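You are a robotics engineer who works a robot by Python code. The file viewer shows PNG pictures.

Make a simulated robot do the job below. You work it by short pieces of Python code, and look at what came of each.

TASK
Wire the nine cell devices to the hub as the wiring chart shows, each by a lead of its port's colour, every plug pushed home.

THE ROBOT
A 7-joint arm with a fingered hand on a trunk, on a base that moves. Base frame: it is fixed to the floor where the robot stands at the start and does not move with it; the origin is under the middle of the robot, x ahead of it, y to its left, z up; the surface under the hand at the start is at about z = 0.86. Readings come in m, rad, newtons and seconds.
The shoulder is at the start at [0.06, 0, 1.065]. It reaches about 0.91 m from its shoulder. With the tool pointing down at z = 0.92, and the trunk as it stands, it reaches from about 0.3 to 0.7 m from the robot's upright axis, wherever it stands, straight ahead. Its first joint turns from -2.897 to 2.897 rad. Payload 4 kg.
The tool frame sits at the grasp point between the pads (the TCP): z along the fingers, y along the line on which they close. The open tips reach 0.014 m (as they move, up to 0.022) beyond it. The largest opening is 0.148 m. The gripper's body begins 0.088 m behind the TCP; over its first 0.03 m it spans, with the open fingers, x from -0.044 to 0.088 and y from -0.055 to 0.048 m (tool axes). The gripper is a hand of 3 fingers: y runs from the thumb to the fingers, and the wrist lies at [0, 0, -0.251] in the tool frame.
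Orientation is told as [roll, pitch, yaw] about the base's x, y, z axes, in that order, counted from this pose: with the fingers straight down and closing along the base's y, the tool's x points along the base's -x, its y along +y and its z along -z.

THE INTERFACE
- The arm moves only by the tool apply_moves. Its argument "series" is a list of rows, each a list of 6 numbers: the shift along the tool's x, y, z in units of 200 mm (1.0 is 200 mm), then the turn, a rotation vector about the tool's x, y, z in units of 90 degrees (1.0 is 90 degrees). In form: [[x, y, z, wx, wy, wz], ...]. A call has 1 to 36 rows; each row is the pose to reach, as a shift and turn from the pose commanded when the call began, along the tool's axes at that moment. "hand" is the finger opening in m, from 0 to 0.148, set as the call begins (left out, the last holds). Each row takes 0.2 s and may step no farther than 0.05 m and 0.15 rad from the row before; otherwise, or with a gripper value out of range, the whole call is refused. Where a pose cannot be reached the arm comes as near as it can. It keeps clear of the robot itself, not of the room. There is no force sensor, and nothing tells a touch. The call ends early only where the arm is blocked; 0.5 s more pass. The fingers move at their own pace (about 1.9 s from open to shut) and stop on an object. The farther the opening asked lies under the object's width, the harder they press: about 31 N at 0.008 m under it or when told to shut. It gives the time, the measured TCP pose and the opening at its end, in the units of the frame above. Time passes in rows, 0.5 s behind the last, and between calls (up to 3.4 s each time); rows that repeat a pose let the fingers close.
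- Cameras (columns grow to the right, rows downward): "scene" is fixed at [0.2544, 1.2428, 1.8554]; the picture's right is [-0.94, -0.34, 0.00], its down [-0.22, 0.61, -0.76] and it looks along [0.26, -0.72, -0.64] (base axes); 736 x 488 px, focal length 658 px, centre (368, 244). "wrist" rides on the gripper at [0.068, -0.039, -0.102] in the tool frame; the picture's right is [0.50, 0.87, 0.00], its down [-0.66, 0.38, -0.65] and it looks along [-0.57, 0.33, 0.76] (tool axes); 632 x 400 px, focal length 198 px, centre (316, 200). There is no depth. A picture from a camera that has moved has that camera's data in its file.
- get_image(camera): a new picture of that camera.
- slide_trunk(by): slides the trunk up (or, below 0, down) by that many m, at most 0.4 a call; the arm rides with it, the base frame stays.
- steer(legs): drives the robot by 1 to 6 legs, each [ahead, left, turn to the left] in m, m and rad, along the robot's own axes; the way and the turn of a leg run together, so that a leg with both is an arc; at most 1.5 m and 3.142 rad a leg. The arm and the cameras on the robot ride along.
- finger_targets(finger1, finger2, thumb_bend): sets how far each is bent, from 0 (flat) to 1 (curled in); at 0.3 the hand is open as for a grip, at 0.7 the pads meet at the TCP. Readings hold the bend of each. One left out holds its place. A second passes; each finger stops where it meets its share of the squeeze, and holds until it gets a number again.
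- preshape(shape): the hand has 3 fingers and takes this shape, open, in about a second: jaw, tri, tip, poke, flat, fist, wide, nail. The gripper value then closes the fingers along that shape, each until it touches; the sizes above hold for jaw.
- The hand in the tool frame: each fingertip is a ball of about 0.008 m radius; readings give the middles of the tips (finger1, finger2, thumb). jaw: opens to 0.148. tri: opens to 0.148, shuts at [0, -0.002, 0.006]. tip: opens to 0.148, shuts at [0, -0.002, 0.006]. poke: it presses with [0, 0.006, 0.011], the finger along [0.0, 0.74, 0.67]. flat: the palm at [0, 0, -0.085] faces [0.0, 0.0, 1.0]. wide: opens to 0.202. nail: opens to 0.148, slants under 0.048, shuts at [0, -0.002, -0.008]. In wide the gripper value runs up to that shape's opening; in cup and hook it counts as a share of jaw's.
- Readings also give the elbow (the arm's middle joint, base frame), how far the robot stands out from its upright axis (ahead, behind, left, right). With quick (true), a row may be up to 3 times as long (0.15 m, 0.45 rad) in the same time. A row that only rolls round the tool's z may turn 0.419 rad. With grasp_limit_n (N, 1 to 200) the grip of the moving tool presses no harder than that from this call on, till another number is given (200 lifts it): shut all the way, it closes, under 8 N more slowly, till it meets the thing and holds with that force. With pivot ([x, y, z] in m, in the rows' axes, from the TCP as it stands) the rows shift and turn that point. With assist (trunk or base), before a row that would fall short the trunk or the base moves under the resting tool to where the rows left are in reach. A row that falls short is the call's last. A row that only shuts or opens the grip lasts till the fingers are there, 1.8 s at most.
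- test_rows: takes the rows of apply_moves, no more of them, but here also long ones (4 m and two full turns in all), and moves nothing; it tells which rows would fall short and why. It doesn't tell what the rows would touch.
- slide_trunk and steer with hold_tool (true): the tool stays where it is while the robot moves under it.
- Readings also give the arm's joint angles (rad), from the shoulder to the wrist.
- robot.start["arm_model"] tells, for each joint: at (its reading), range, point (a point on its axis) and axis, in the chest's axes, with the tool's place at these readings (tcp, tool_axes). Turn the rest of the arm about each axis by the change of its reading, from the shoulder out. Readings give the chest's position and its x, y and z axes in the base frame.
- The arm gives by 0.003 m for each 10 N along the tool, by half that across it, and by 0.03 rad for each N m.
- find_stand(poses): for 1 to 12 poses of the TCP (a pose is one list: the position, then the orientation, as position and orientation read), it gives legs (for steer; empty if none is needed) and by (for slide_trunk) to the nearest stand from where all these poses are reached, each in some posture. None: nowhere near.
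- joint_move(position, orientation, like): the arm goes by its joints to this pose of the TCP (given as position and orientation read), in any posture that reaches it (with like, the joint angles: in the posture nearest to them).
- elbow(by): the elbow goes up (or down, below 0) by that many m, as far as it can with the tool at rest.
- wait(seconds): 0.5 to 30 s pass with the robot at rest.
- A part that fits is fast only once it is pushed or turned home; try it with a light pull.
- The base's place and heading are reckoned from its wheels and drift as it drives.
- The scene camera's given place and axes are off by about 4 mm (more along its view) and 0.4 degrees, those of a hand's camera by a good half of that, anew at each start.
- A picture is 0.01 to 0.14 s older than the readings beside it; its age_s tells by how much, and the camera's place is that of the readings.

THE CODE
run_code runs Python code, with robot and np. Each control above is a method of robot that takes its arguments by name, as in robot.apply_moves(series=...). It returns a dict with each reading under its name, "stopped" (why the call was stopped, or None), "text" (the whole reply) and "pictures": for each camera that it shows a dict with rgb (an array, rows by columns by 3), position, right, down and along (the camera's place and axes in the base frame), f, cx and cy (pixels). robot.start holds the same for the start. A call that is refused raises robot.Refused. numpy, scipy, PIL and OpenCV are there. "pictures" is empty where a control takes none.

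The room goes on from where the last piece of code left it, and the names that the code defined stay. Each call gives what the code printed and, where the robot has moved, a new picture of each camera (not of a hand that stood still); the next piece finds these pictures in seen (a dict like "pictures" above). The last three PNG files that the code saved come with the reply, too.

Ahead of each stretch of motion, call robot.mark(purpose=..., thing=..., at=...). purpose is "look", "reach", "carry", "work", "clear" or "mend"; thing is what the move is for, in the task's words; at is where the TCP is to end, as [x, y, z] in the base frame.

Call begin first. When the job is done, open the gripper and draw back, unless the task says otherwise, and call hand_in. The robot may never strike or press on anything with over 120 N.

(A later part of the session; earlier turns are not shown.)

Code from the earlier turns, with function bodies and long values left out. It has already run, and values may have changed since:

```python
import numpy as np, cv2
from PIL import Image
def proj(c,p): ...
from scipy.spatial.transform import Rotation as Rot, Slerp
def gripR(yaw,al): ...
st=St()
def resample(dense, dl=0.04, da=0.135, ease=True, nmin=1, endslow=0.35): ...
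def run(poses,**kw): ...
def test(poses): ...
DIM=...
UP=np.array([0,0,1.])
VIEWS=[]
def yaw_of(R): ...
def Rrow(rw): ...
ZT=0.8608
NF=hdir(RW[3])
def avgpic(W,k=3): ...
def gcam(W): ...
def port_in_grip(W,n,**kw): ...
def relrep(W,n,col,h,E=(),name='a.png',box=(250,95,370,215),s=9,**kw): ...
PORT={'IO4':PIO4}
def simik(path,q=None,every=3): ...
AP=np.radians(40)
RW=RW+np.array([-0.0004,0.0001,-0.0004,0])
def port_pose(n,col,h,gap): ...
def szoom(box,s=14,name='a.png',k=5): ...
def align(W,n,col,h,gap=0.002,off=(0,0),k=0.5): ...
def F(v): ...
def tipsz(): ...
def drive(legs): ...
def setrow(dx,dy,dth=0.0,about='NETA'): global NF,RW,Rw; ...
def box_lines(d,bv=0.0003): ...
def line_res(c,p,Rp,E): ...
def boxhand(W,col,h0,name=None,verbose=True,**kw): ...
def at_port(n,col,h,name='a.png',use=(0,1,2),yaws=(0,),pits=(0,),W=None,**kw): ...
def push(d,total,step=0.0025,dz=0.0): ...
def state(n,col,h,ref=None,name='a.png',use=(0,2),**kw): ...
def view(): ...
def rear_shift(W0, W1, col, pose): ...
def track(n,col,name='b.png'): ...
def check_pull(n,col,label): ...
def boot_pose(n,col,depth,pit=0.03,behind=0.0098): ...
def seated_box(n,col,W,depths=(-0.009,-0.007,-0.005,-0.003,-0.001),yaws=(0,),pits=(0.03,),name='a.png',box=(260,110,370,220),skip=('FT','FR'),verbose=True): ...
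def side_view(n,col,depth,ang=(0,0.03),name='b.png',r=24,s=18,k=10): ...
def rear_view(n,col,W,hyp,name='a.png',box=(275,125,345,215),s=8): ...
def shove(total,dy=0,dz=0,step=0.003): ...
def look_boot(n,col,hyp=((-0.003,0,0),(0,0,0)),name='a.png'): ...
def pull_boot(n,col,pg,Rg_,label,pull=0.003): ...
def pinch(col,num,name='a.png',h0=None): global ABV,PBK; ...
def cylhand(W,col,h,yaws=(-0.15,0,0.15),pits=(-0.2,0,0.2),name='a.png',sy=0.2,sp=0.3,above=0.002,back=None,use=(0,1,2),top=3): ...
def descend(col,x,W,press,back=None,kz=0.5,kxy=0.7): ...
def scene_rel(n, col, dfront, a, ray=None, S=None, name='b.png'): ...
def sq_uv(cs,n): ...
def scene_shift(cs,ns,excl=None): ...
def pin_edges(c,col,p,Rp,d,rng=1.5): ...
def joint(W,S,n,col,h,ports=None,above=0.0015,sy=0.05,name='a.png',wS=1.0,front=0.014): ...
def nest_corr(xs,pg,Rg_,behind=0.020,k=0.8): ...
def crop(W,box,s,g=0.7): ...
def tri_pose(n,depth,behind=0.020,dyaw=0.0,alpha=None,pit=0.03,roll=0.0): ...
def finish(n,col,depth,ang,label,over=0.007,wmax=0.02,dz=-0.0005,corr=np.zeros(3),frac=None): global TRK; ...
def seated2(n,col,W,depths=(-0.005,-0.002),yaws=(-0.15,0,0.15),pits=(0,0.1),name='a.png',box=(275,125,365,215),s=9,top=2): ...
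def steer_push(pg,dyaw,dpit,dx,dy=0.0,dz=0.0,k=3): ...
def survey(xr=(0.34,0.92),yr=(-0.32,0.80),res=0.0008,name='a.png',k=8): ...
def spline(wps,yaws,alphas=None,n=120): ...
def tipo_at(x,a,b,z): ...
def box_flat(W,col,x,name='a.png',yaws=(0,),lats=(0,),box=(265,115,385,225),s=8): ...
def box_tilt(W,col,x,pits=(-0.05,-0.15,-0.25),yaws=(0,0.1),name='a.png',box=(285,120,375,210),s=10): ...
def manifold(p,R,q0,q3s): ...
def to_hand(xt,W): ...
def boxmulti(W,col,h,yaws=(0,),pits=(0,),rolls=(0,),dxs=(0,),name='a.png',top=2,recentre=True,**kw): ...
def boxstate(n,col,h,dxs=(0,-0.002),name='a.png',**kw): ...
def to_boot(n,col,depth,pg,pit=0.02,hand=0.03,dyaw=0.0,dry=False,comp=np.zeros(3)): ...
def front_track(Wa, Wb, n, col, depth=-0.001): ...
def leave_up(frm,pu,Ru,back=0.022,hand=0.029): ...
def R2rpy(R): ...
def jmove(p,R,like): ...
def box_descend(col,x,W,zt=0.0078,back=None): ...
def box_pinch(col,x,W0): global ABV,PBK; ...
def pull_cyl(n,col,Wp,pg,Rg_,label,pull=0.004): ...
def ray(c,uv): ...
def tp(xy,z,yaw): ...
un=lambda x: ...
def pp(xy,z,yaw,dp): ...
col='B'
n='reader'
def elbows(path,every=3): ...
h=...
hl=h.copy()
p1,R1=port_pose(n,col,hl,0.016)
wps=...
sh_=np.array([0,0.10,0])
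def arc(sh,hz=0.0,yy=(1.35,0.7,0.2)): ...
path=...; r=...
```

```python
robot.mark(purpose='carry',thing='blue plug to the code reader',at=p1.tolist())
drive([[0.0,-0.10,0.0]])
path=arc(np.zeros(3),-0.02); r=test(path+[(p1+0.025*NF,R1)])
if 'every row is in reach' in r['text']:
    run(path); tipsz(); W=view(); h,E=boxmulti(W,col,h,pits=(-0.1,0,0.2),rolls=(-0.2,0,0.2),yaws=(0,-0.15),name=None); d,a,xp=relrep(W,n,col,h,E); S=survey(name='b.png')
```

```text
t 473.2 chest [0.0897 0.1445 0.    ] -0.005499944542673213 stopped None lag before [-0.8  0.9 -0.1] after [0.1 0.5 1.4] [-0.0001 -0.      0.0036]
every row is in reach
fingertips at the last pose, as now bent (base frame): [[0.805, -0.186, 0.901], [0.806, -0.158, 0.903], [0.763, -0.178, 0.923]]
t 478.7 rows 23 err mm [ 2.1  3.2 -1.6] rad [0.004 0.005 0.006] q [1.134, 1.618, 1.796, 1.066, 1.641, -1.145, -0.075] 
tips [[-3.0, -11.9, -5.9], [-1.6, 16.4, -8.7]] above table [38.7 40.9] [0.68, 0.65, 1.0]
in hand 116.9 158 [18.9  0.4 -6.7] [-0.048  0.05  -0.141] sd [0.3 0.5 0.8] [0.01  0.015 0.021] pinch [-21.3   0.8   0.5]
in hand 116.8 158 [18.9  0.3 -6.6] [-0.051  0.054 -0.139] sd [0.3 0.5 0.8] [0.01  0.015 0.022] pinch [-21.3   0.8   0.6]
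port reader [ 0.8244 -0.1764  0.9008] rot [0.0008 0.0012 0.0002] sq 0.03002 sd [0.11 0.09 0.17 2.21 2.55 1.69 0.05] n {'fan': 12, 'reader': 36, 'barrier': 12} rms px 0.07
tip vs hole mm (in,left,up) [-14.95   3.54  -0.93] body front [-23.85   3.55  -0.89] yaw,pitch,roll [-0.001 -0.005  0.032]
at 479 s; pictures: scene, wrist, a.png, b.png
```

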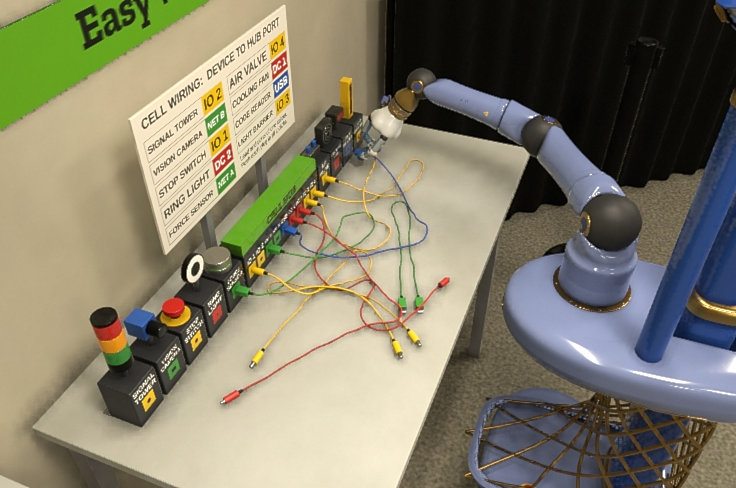

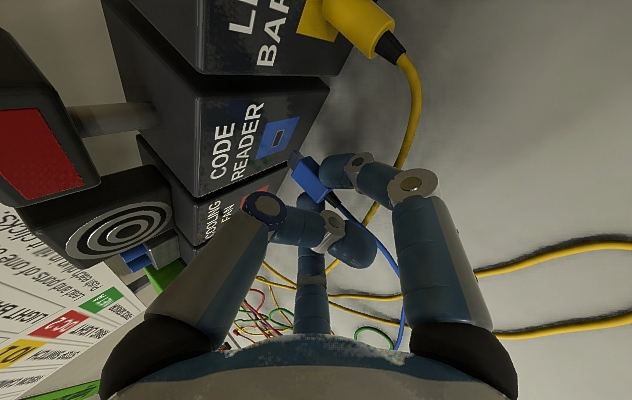

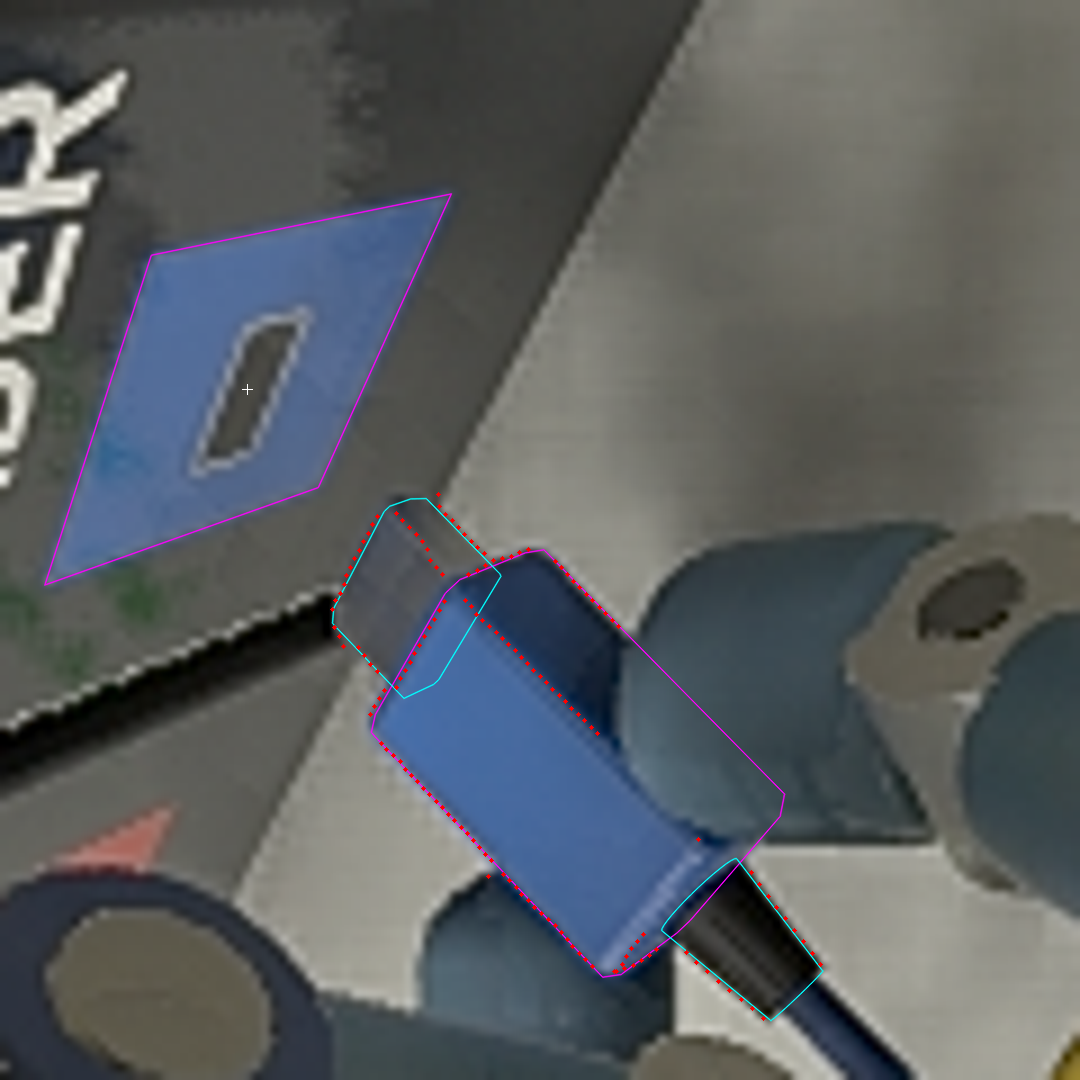

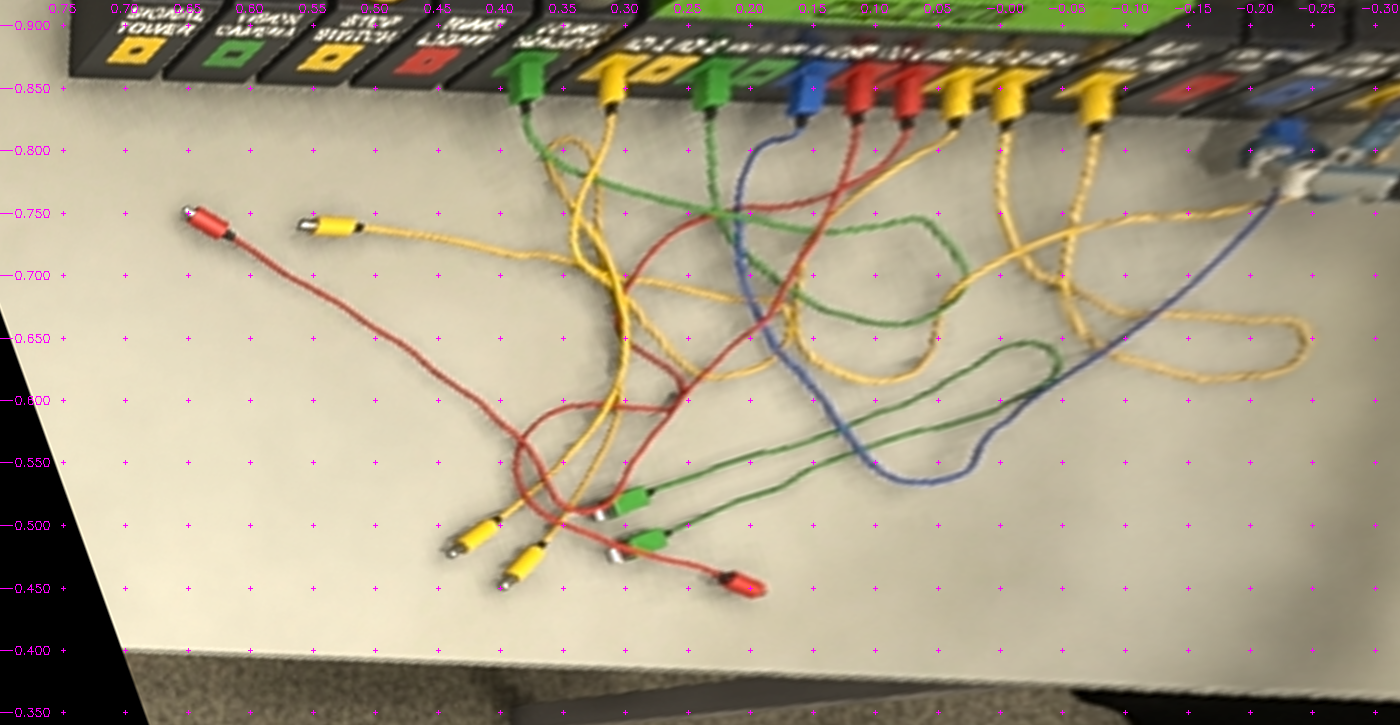

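```python
print(PORT[n], xp[:3]-PORT[n])
setrow(*(0.7*(xp[:2]-PORT[n][:2])))
align(W,n,col,h,gap=0.002)
W=view(); h,E=boxmulti(W,col,h,name=None,top=1); d,a,xp=relrep(W,n,col,h,E,box=(260,115,370,215),s=8); tipsz()
```

```text
[ 0.82421634 -0.17535161  0.90133581] [ 0.00016034 -0.00100907 -0.00055246]
t 479.8 rows 3 err mm [2.4 2.1 0.5] rad [ 0.001 -0.003  0.005] q [1.089, 1.604, 1.789, 1.007, 1.628, -1.127, -0.099] 
in hand 112.4 144 [18.4  0.9 -7.4] [-0.022  0.025 -0.157] sd [0.3 0.5 0.9] [0.01  0.014 0.02 ] pinch [-20.7   0.8   0.7]
port reader [ 0.824  -0.1766  0.9011] rot [-0.0003  0.0004 -0.0004] sq 0.03001 sd [0.12 0.1  0.27 3.07 3.15 1.94 0.05] n {'fan': 0, 'reader': 16, 'barrier': 12} rms px 0.08
tip vs hole mm (in,left,up) [-0.79  2.07  0.72] body front [-9.68  1.8   0.84] yaw,pitch,roll [ 0.03  -0.013 -0.014]
tips [[-3.0, -11.9, -5.9], [-1.6, 16.4, -8.7]] above table [41.3 42.5] [0.68, 0.65, 1.0]
at 480 s; pictures: scene, wrist, a.png
```

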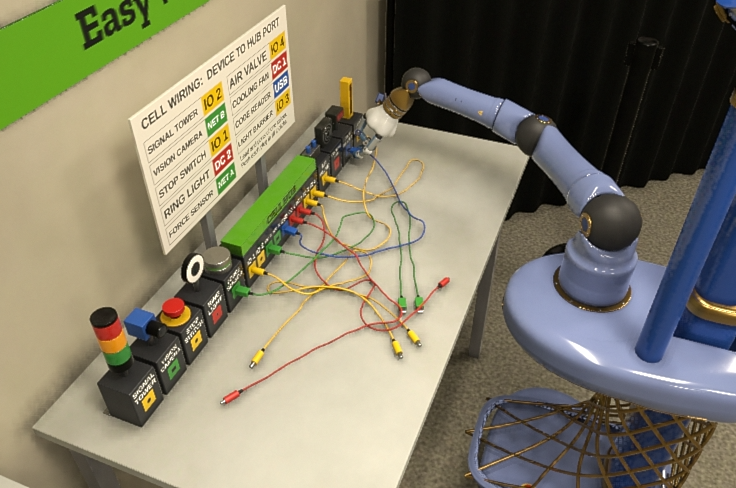

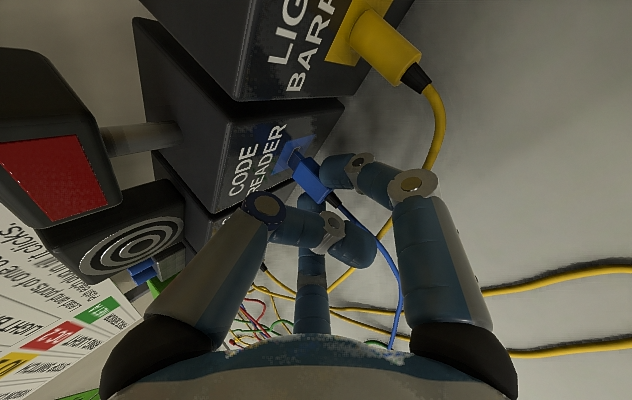

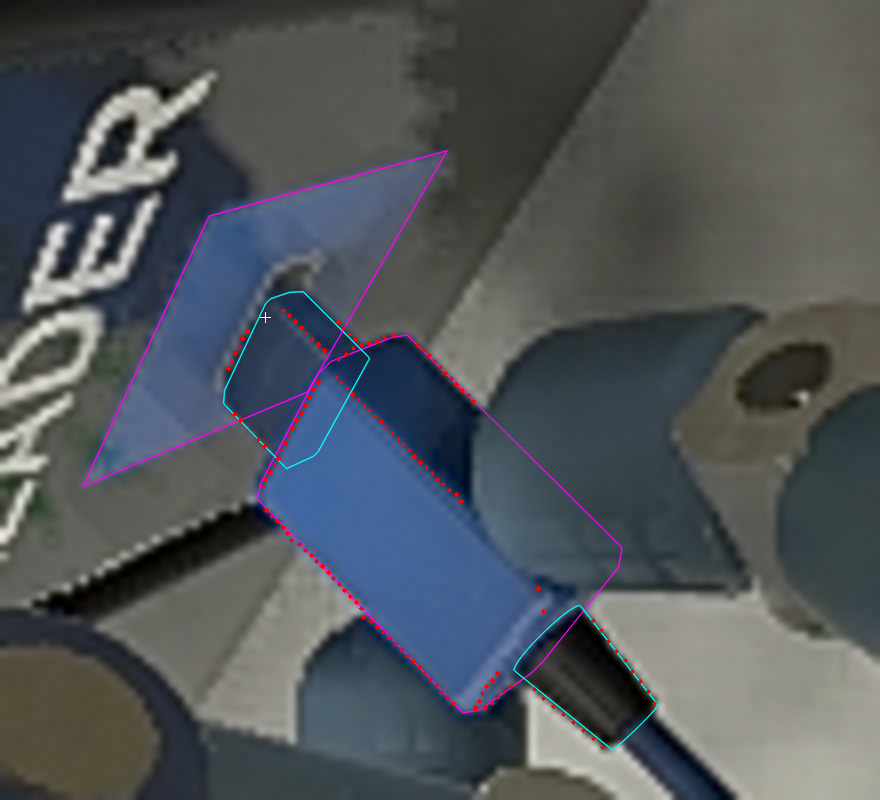

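```python
Rr_=Rrow(RW)
run([(st.p+Rr_@np.array(v)*1e-3,st.R) for v in ([-0.5,-1.3,-0.6],[-0.3,-2.0,-0.9])])
W=view(); h,E=boxmulti(W,col,h,name=None,top=1); d,a,xp=relrep(W,n,col,h,E,box=(260,115,370,215),s=8,verbose=False); tipsz()
```

```text
t 481.0 rows 2 err mm [1.1 2.  1. ] rad [ 0.001 -0.003  0.005] q [1.093, 1.606, 1.789, 1.004, 1.63, -1.126, -0.106] 
in hand 86.5 130 [18.1 -0.  -6.3] [-0.06   0.069 -0.208] sd [0.4 0.7 1. ] [0.014 0.02  0.038] pinch [-20.5   0.9   0.6]
tip vs hole mm (in,left,up) [-1.88 -2.2   1.46] body front [-10.77  -2.07   1.23] yaw,pitch,roll [-0.015  0.025 -0.067]
tips [[-3.0, -11.9, -5.9], [-1.6, 16.4, -8.7]] above table [40.9 42.1] [0.68, 0.65, 1.0]
at 481 s; pictures: scene, wrist, a.png
```

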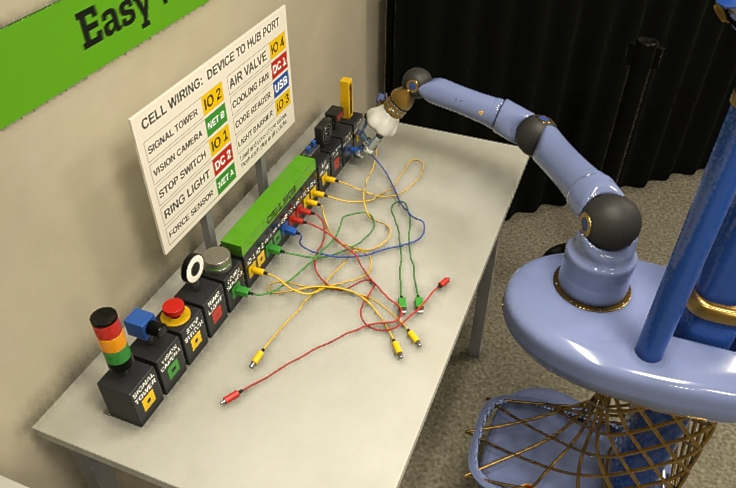

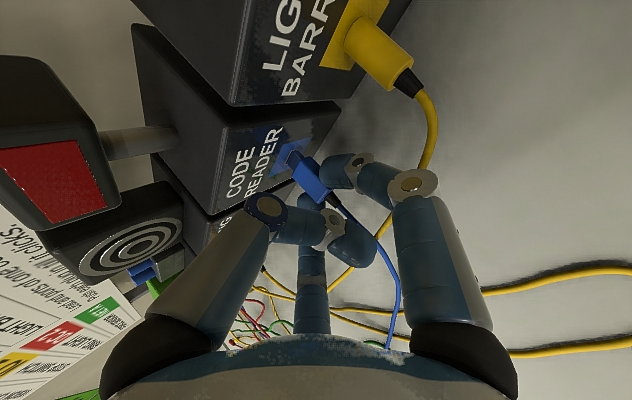

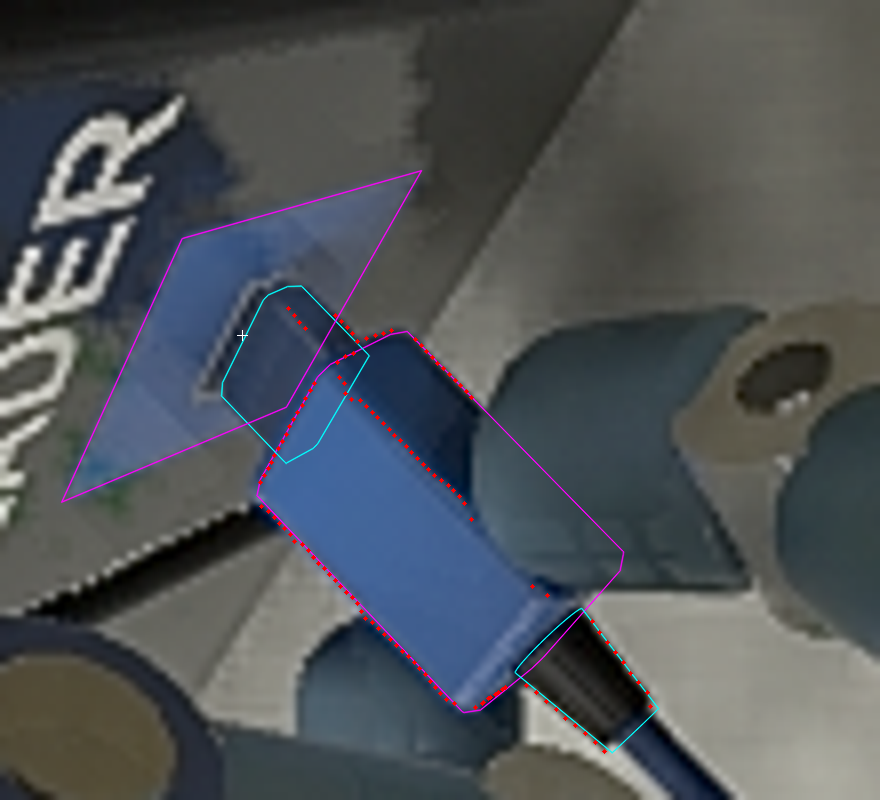

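```python
hA=np.array([0.0189,0.0004,-0.0067,-0.048,0.05,-0.141]); hB=np.array([0.0184,0.0009,-0.0074,-0.022,0.025,-0.157])
for hh in (hA,hB): relrep(W,n,col,hh,name=None)
W=avgpic(W,6)
h,E=boxmulti(W,col,hB,name=None,top=3,recentre=False,dxs=(0,0.0004),rolls=(0,0.03)); d,a,xp=relrep(W,n,col,h,E,box=(275,130,335,190),s=15)
```

```text
port reader [ 0.8235 -0.1764  0.901 ] rot [-0.0004  0.0004 -0.0003] sq 0.03001 sd [0.12 0.11 0.25 3.   3.06 1.83 0.05] n {'fan': 0, 'reader': 19, 'barrier': 13} rms px 0.09
tip vs hole mm (in,left,up) [-1.15 -1.56  0.9 ] body front [-10.05  -1.55   0.83] yaw,pitch,roll [-0.001  0.008  0.   ]
port reader [ 0.8235 -0.1764  0.901 ] rot [-0.0004  0.0004 -0.0003] sq 0.03001 sd [0.12 0.11 0.25 3.   3.06 1.83 0.05] n {'fan': 0, 'reader': 19, 'barrier': 13} rms px 0.09
tip vs hole mm (in,left,up) [-1.71 -0.73  0.11] body front [-10.61  -0.98   0.23] yaw,pitch,roll [ 0.029 -0.013 -0.015]
in hand 83.6 113 [18.8  1.  -7.6] [-0.031  0.033 -0.158] sd [0.3 0.5 0.9] [0.01  0.015 0.024] pinch [-21.1   0.5   1. ]
in hand 83.5 113 [18.8  1.  -7.6] [-0.031  0.033 -0.158] sd [0.3 0.5 0.9] [0.01  0.015 0.024] pinch [-21.1   0.5   1.1]
in hand 72.1 113 [18.3  0.3 -6.5] [-0.058  0.071 -0.217] sd [0.4 0.6 1. ] [0.015 0.022 0.04 ] pinch [-20.7   0.6   0.9]
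port reader [ 0.8235 -0.1764  0.901 ] rot [-0.0004  0.0004 -0.0003] sq 0.03001 sd [0.12 0.11 0.26 3.   3.06 1.83 0.05] n {'fan': 0, 'reader': 19, 'barrier': 13} rms px 0.1
tip vs hole mm (in,left,up) [-1.32 -0.72 -0.01] body front [-10.22  -0.88   0.05] yaw,pitch,roll [ 0.018 -0.007 -0.016]
at 481 s; pictures: a.png
```

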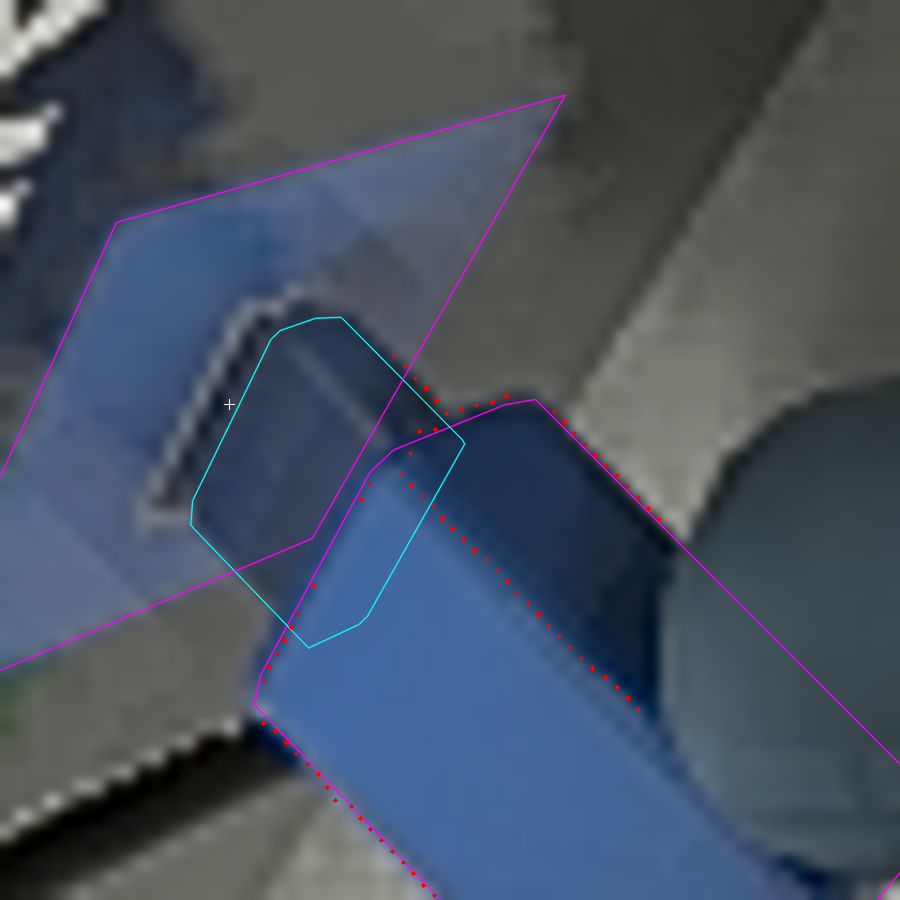

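```python
robot.mark(purpose='work',thing='push the blue plug into the code reader port',at=(st.p+0.007*NF).tolist())
run([(st.p+Rr_@np.array(v)*1e-3,st.R) for v in ([0.3,0.9,-0.2],[1.8,1.0,-0.2],[3.6,1.0,-0.2],[5.6,1.0,-0.2])])
W,h2,d,a=boxstate(n,col,h)
xs,pg,Rg_=seated2(n,col,W,depths=(-0.008,-0.006,-0.004),yaws=(0,),pits=(0,0.08),name='b.png')
```

```text
t 482.2 rows 4 err mm [0.9 1.7 1.5] rad [ 0.003 -0.004  0.004] q [1.073, 1.604, 1.789, 0.974, 1.634, -1.127, -0.117] 
in hand 82.8 115 [17.1  1.6 -7.4] [-0.002  0.042 -0.164] sd [0.3 0.5 0.8] [0.012 0.018 0.031] pinch [-20.5   0.1  -0.1]
hand [-24.7  -3.6   7.4] lag [-0.   1.7  0.8]
tips [[-4.2, -12.1, -6.6], [-2.5, 15.6, -10.1]] above table [40.5 40.9] [0.68, 0.64, 1.0]
tip vs hole mm (in,left,up) [ 0.84  0.34 -0.26] body front [-8.05 -0.05 -0.31] yaw,pitch,roll [ 0.044  0.005 -0.02 ]
reader front -8.0 yaw,pitch [0.014 0.031] sd 0.2 [0.021 0.025] n 72 score 55.4
reader front -8.0 yaw,pitch [0.013 0.031] sd 0.2 [0.021 0.025] n 72 score 55.2
at 482 s; pictures: scene, wrist, a.png, b.png
```

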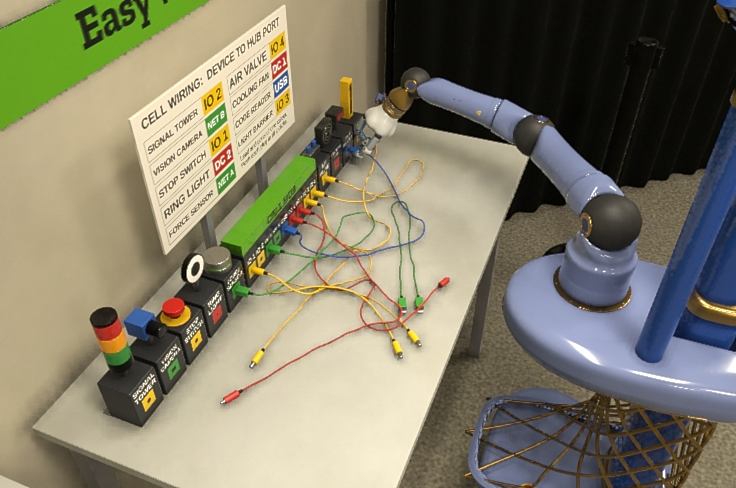

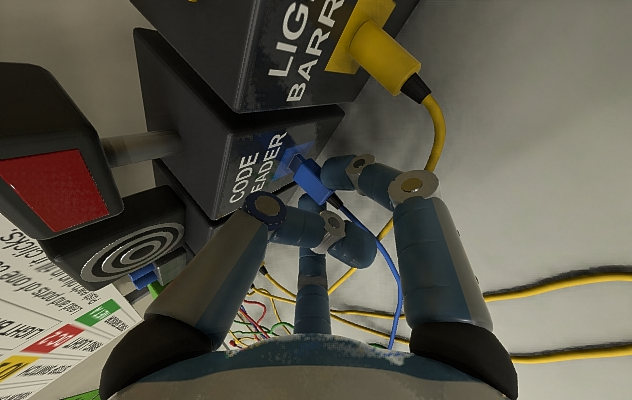

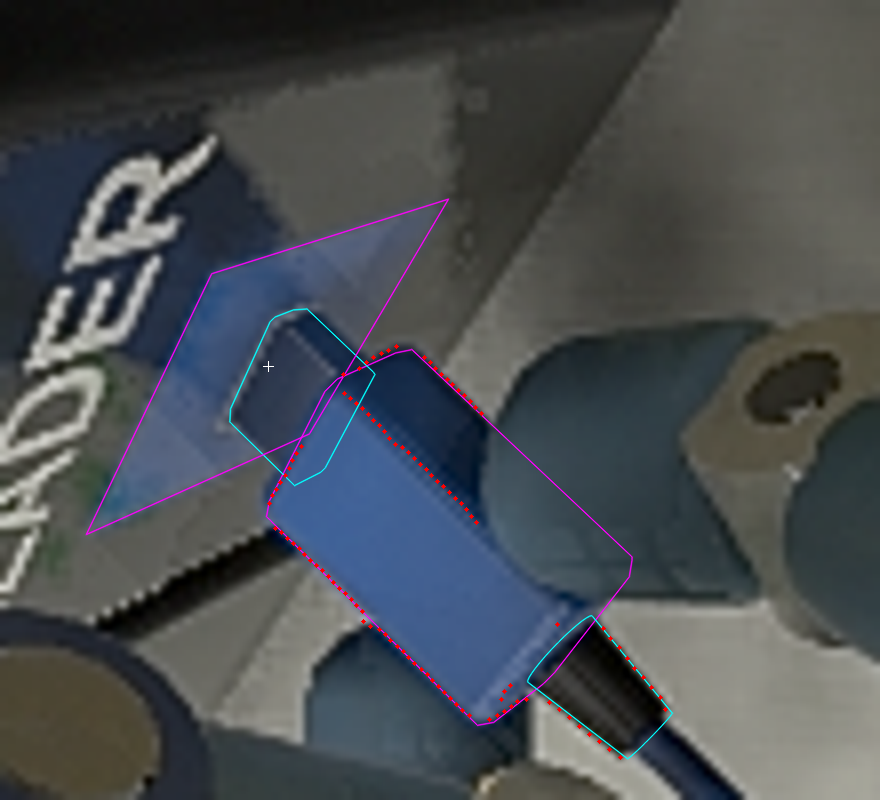

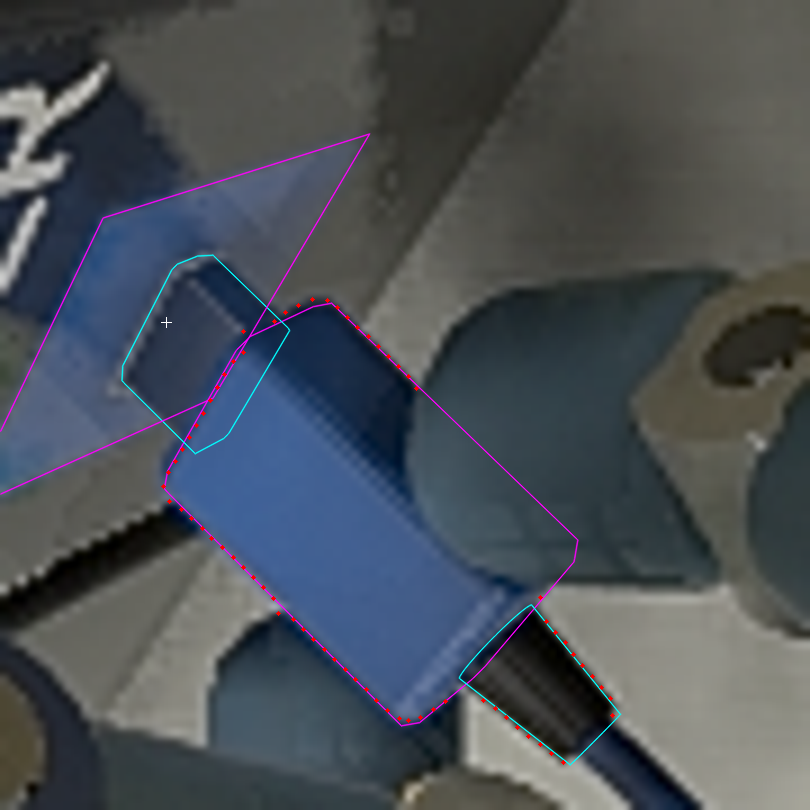

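```python
W=avgpic(W,8); c=gcam(W); pg,Rg_,_,og=port_in_grip(W,n,verbose=False)
def rectify(W,n,half=0.012,res=0.00003,name='a.png',gam=0.6):
    c=gcam(W); pg,Rg_,_,_=port_in_grip(W,n,verbose=False); g=np.arange(half,-half,-res); Y,Z=np.meshgrid(g,g); P=pg+Y[...,None]*Rg_[:,1]+Z[...,None]*Rg_[:,2]
    uv=proj(c,P).astype(np.float32); im=cv2.remap(c['rgb'].astype(np.float32),uv[...,0]-0.5,uv[...,1]-0.5,cv2.INTER_CUBIC); im=(255*(np.clip(im/im.max(),0,1))**gam).astype(np.uint8); return im
V0=[V for V in VIEWS[-6:]]
Image.fromarray(np.hstack([rectify(VIEWS[-4],n),rectify(W,n)])).save('a.png'); print(DIM['B'])
```

```text
{'kind': 'box', 'L': 0.0271, 'w': 0.0167, 'h': 0.0114, 'tl': 0.0089, 'tw': 0.0122, 'th': 0.0044, 'bl': 0.0102, 'b0': 0.0076, 'b1': 0.0052}
at 482 s; pictures: a.png
```

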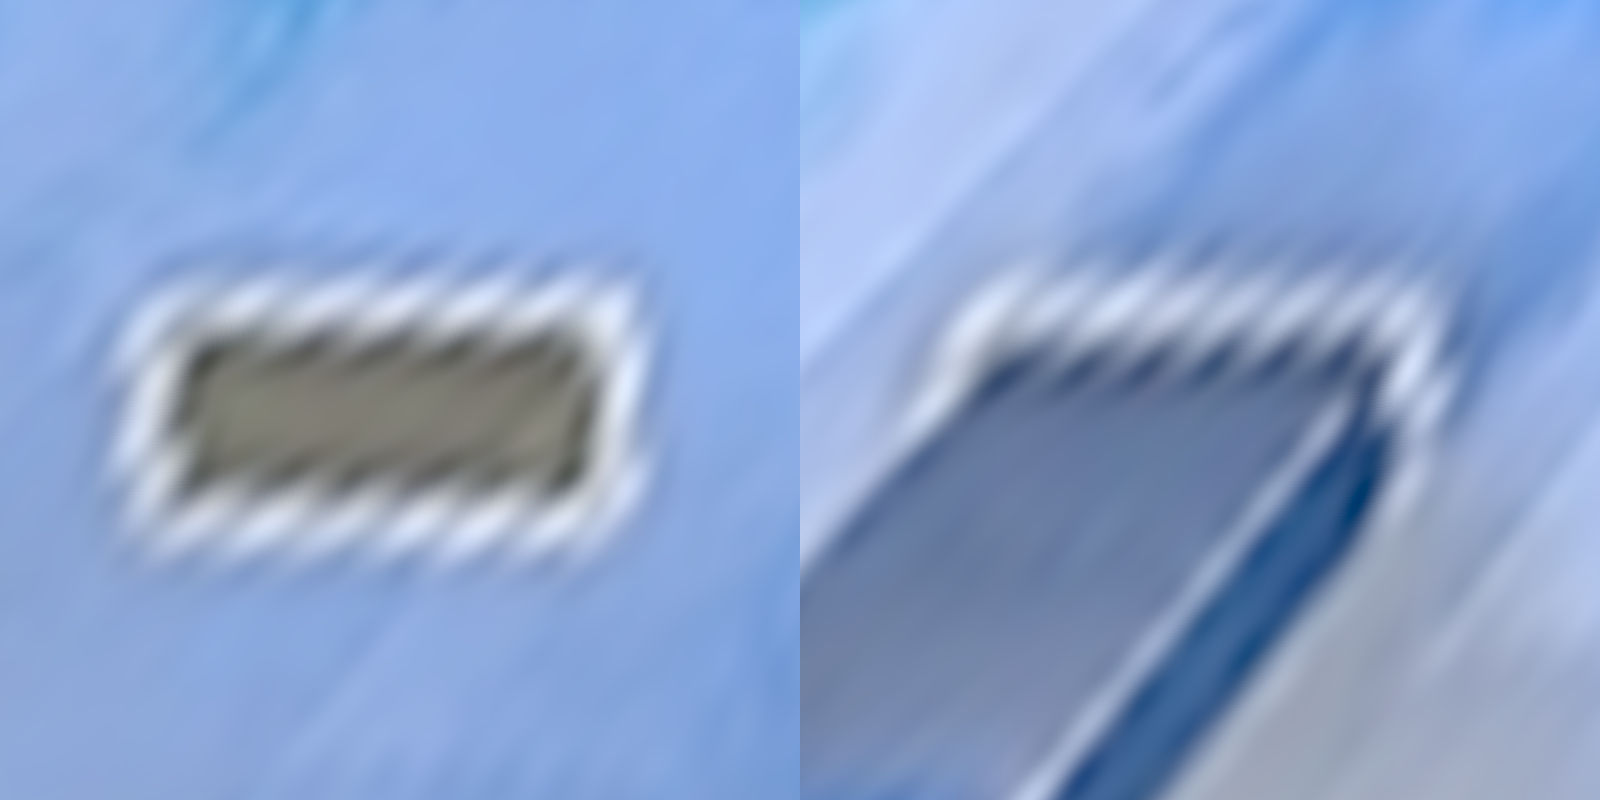

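```python
run([(st.p+Rr_@np.array(v)*1e-3,st.R) for v in ([-1.5,0.2,0.3],[-1.5,0.5,0.8],[0,0.5,0.8],[1.5,0.5,0.8])])
W,h2,d,a=boxstate(n,col,h2,name='b.png')
xs,pg,Rg_=seated2(n,col,W,depths=(-0.008,-0.006,-0.004),yaws=(0,),pits=(0,0.08),name=None)
W=avgpic(W,5); Image.fromarray(rectify(W,n)).save('a.png')
```

```text
t 483.4 rows 4 err mm [-0.1  2.   1.4] rad [ 0.002 -0.002  0.003] q [1.068, 1.6, 1.789, 0.965, 1.635, -1.129, -0.12] 
in hand 87.1 116 [16.3  0.8 -7.9] [-0.05   0.06  -0.145] sd [0.3 0.5 0.8] [0.011 0.017 0.025] pinch [-20.2  -0.   -0. ]
hand [-23.4  -2.9   8.4] lag [-0.1  1.9  1. ]
tips [[-4.4, -12.3, -7.6], [-3.4, 15.8, -10.6]] above table [40.1 41.2] [0.68, 0.64, 1.0]
tip vs hole mm (in,left,up) [ 1.41 -0.21  0.25] body front [-7.49 -0.16  0.12] yaw,pitch,roll [-0.005  0.015 -0.004]
reader front -7.6 yaw,pitch [-0.004  0.01 ] sd 0.2 [0.021 0.025] n 73 score 55.7
reader front -7.5 yaw,pitch [-0.004  0.01 ] sd 0.2 [0.021 0.025] n 73 score 55.7
at 483 s; pictures: scene, wrist, b.png, a.png
```

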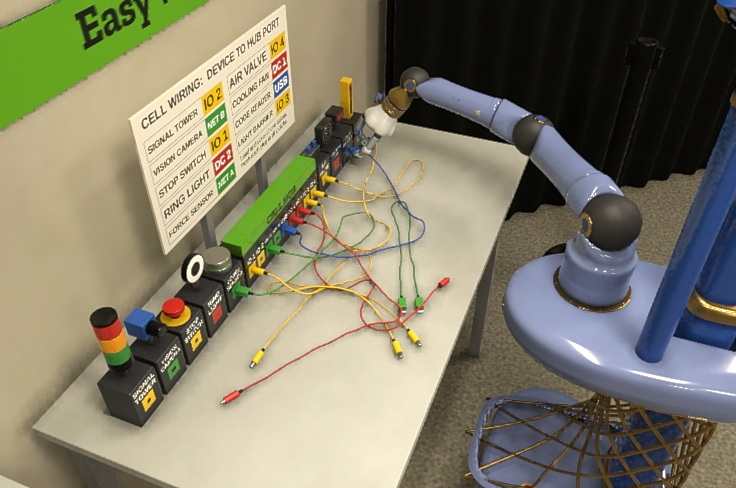

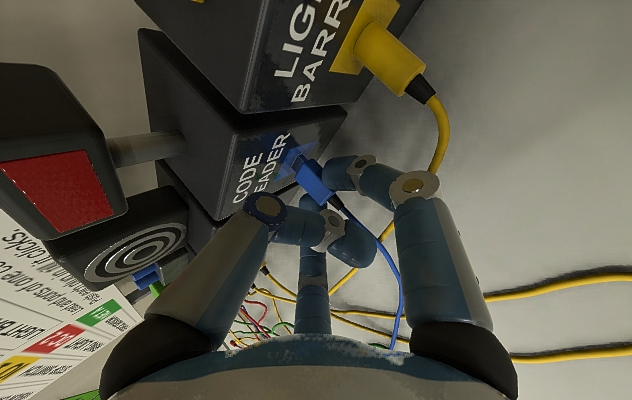

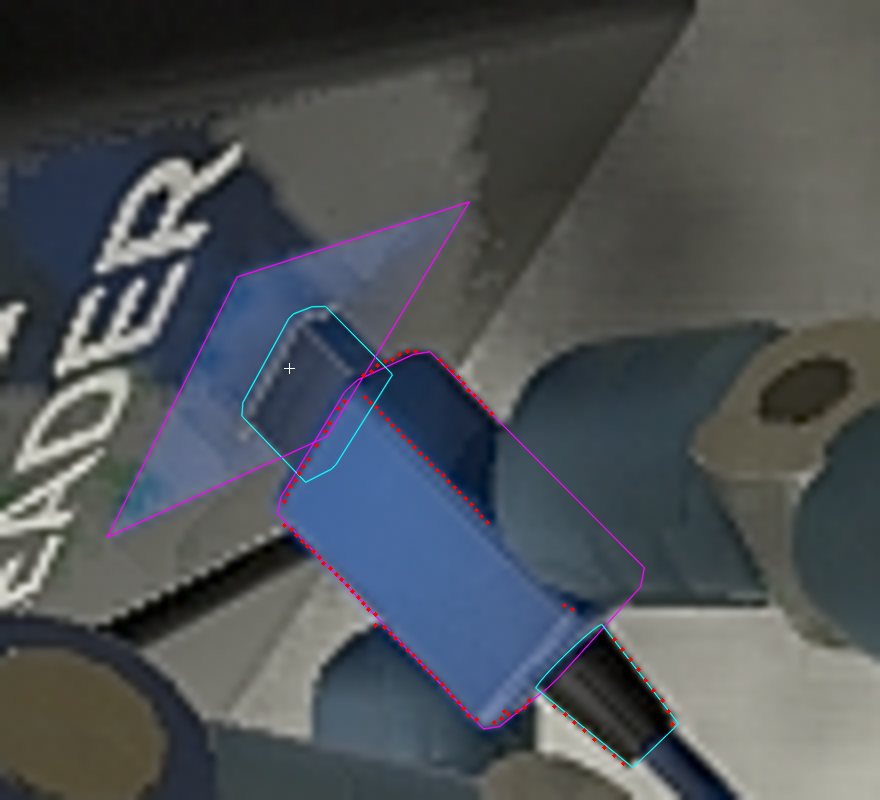

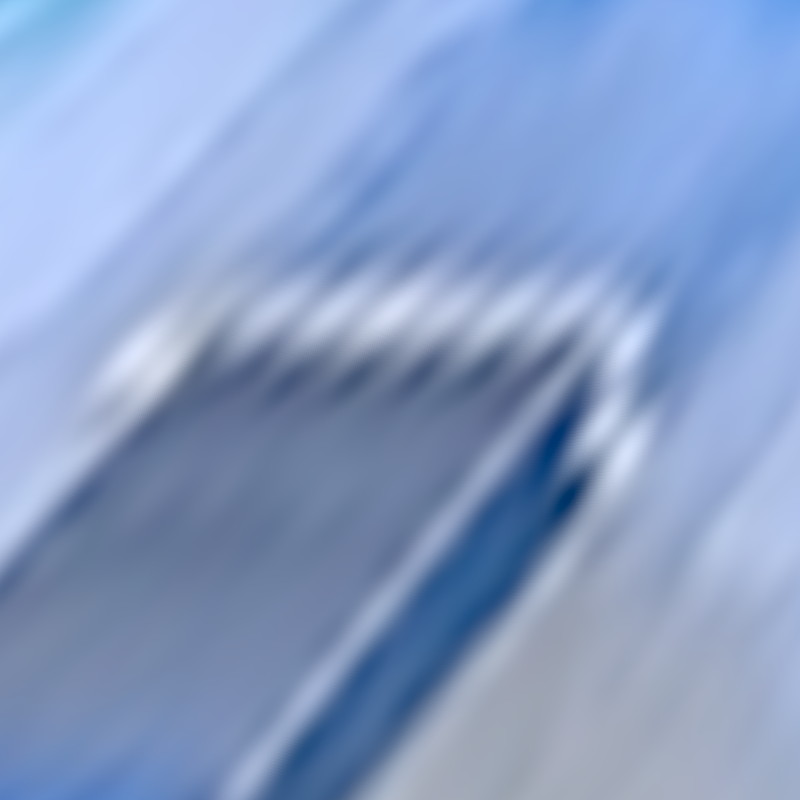

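```python
run([(st.p+Rr_@np.array(v)*1e-3,st.R) for v in ([1.4,0,0.1],[2.8,0,0.2],[4.2,0,0.3])])
W,h2,d,a=boxstate(n,col,h2,dxs=(0,-0.0015,-0.003),name='b.png')
xs,pg,Rg_=seated2(n,col,W,depths=(-0.008,-0.006,-0.004),yaws=(0,),pits=(0,0.08),name='a.png')
```

```text
t 484.2 rows 3 err mm [ 0.   2.2 -0.2] rad [ 0.002 -0.002  0.004] q [1.047, 1.599, 1.791, 0.932, 1.641, -1.129, -0.134] 
in hand 62.8 104 [12.7  0.6 -7.7] [-0.06   0.055 -0.142] sd [0.3 0.5 0.9] [0.013 0.02  0.031] pinch [-16.2   0.1  -0.3]
hand [-18.   -2.3   8.3] lag [1.  2.5 0.6]
tips [[-3.6, -11.4, -7.7], [-3.2, 14.8, -10.1]] above table [38.9 40.2] [0.68, 0.65, 1.0]
tip vs hole mm (in,left,up) [3.21 0.03 0.49] body front [-5.69  0.14  0.41] yaw,pitch,roll [-0.013  0.01  -0.001]
reader front -5.7 yaw,pitch [-0.027  0.016] sd 0.2 [0.019 0.023] n 71 score 49.3
reader front -5.6 yaw,pitch [-0.032  0.021] sd 0.2 [0.017 0.021] n 72 score 47.7
at 484 s; pictures: scene, wrist, b.png, a.png
```

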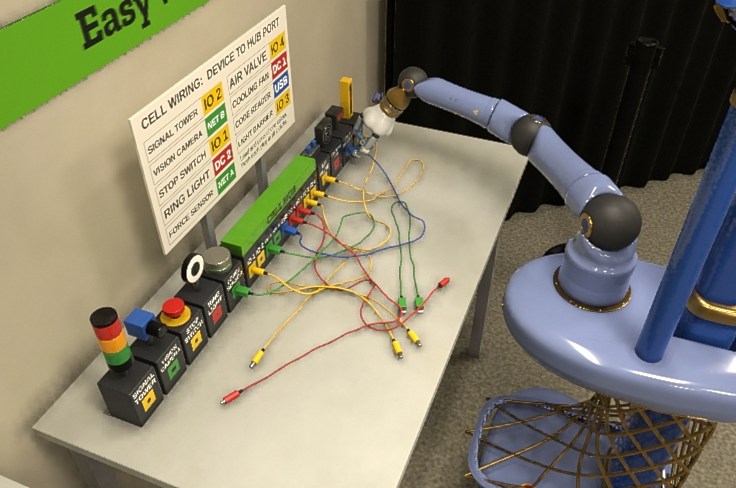

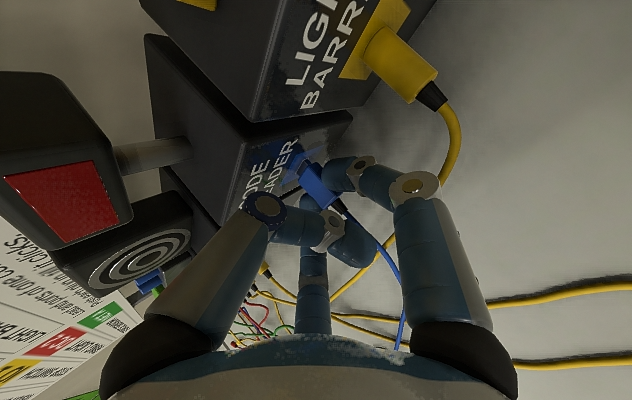

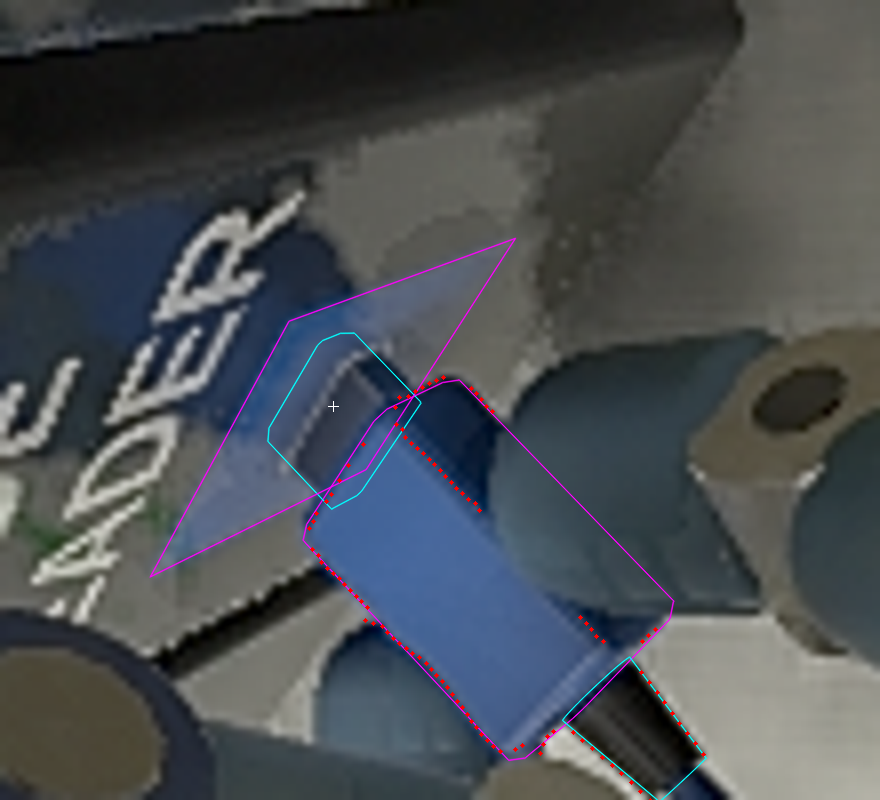

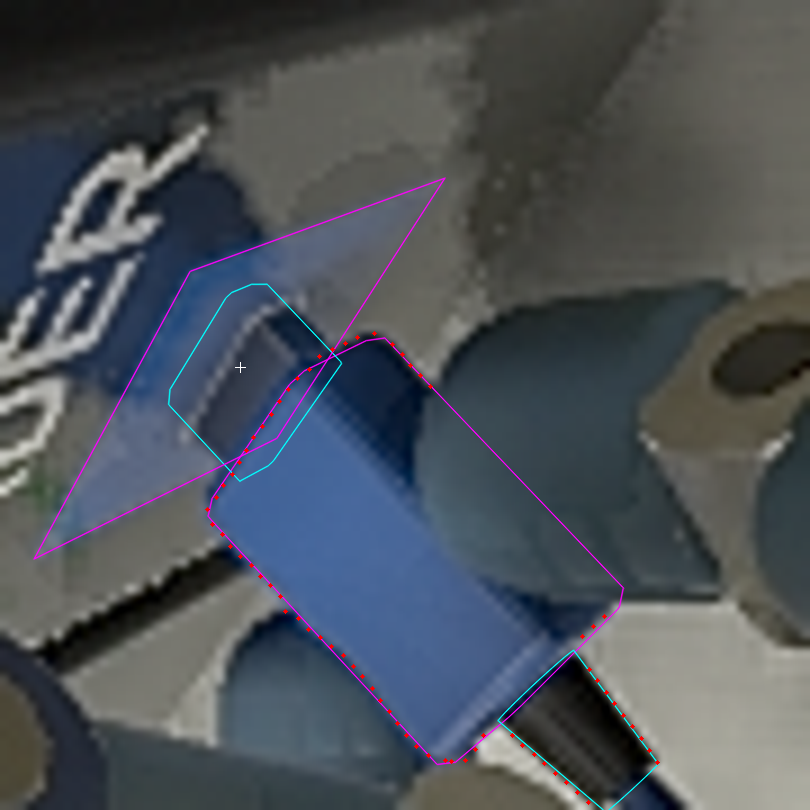

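```python
robot.mark(purpose='work',thing='shift the grip to the boot of the blue plug',at=(PORT[n]-0.048*NF).tolist())
st.last=robot.finger_targets(finger1=0.622,finger2=0.622)
xs,pg,Rg_=seated2(n,col,view(),depths=(-0.0065,-0.005),yaws=(-0.05,0.05),name='b.png'); depth=xs[0]
if depth>-0.0062 and abs(xs[2])<0.16:
    r=to_boot(n,col,depth,pg,pit=0.03,hand=0.027)
    if r is not None:
        W,pg,Rg_=look_boot(n,col,hyp=((depth,0,0.08),(0,0,0))); xs,pg,Rg_=seated2(n,col,W,depths=(-0.0065,-0.005),yaws=(-0.05,0.05),name=None); nest_corr(xs,pg,Rg_,behind=DIM[col]['L']+0.0085)
```

```text
reader front -5.5 yaw,pitch [-0.036  0.017] sd 0.1 [0.018 0.021] n 92 score 71.8
reader front -5.6 yaw,pitch [-0.033  0.014] sd 0.1 [0.017 0.021] n 92 score 71.7
every row is in reach
fingertips at the last pose, as now bent (base frame): [[0.792, -0.196, 0.888], [0.795, -0.154, 0.888], [0.747, -0.173, 0.884]]
t 487.2 rows 9 err mm [ 2.   1.6 -1.2] rad [-0.001 -0.002  0.002] q [1.496, 1.869, 1.585, 1.635, 0.775, -0.335, 0.517] 
tips vs port [[-44.2, -20.0, -11.6], [-44.6, 17.6, -12.7], [-36.2, -0.6, 18.1]] [0.63, 0.63, 0.63] 0.0267
hand [-47.6  -0.6  -0.7] lag [ 2.8  2.  -0.3]
reader front -3.4 yaw,pitch [-0.09   0.072] sd 0.8 [0.028 0.023] n 44 score 29.4
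reader front -3.3 yaw,pitch [-0.091  0.072] sd 0.8 [0.028 0.023] n 44 score 29.3
nest off mm [-3.  -4.1  0.5]
at 487 s; pictures: scene, wrist, b.png, a.png
```

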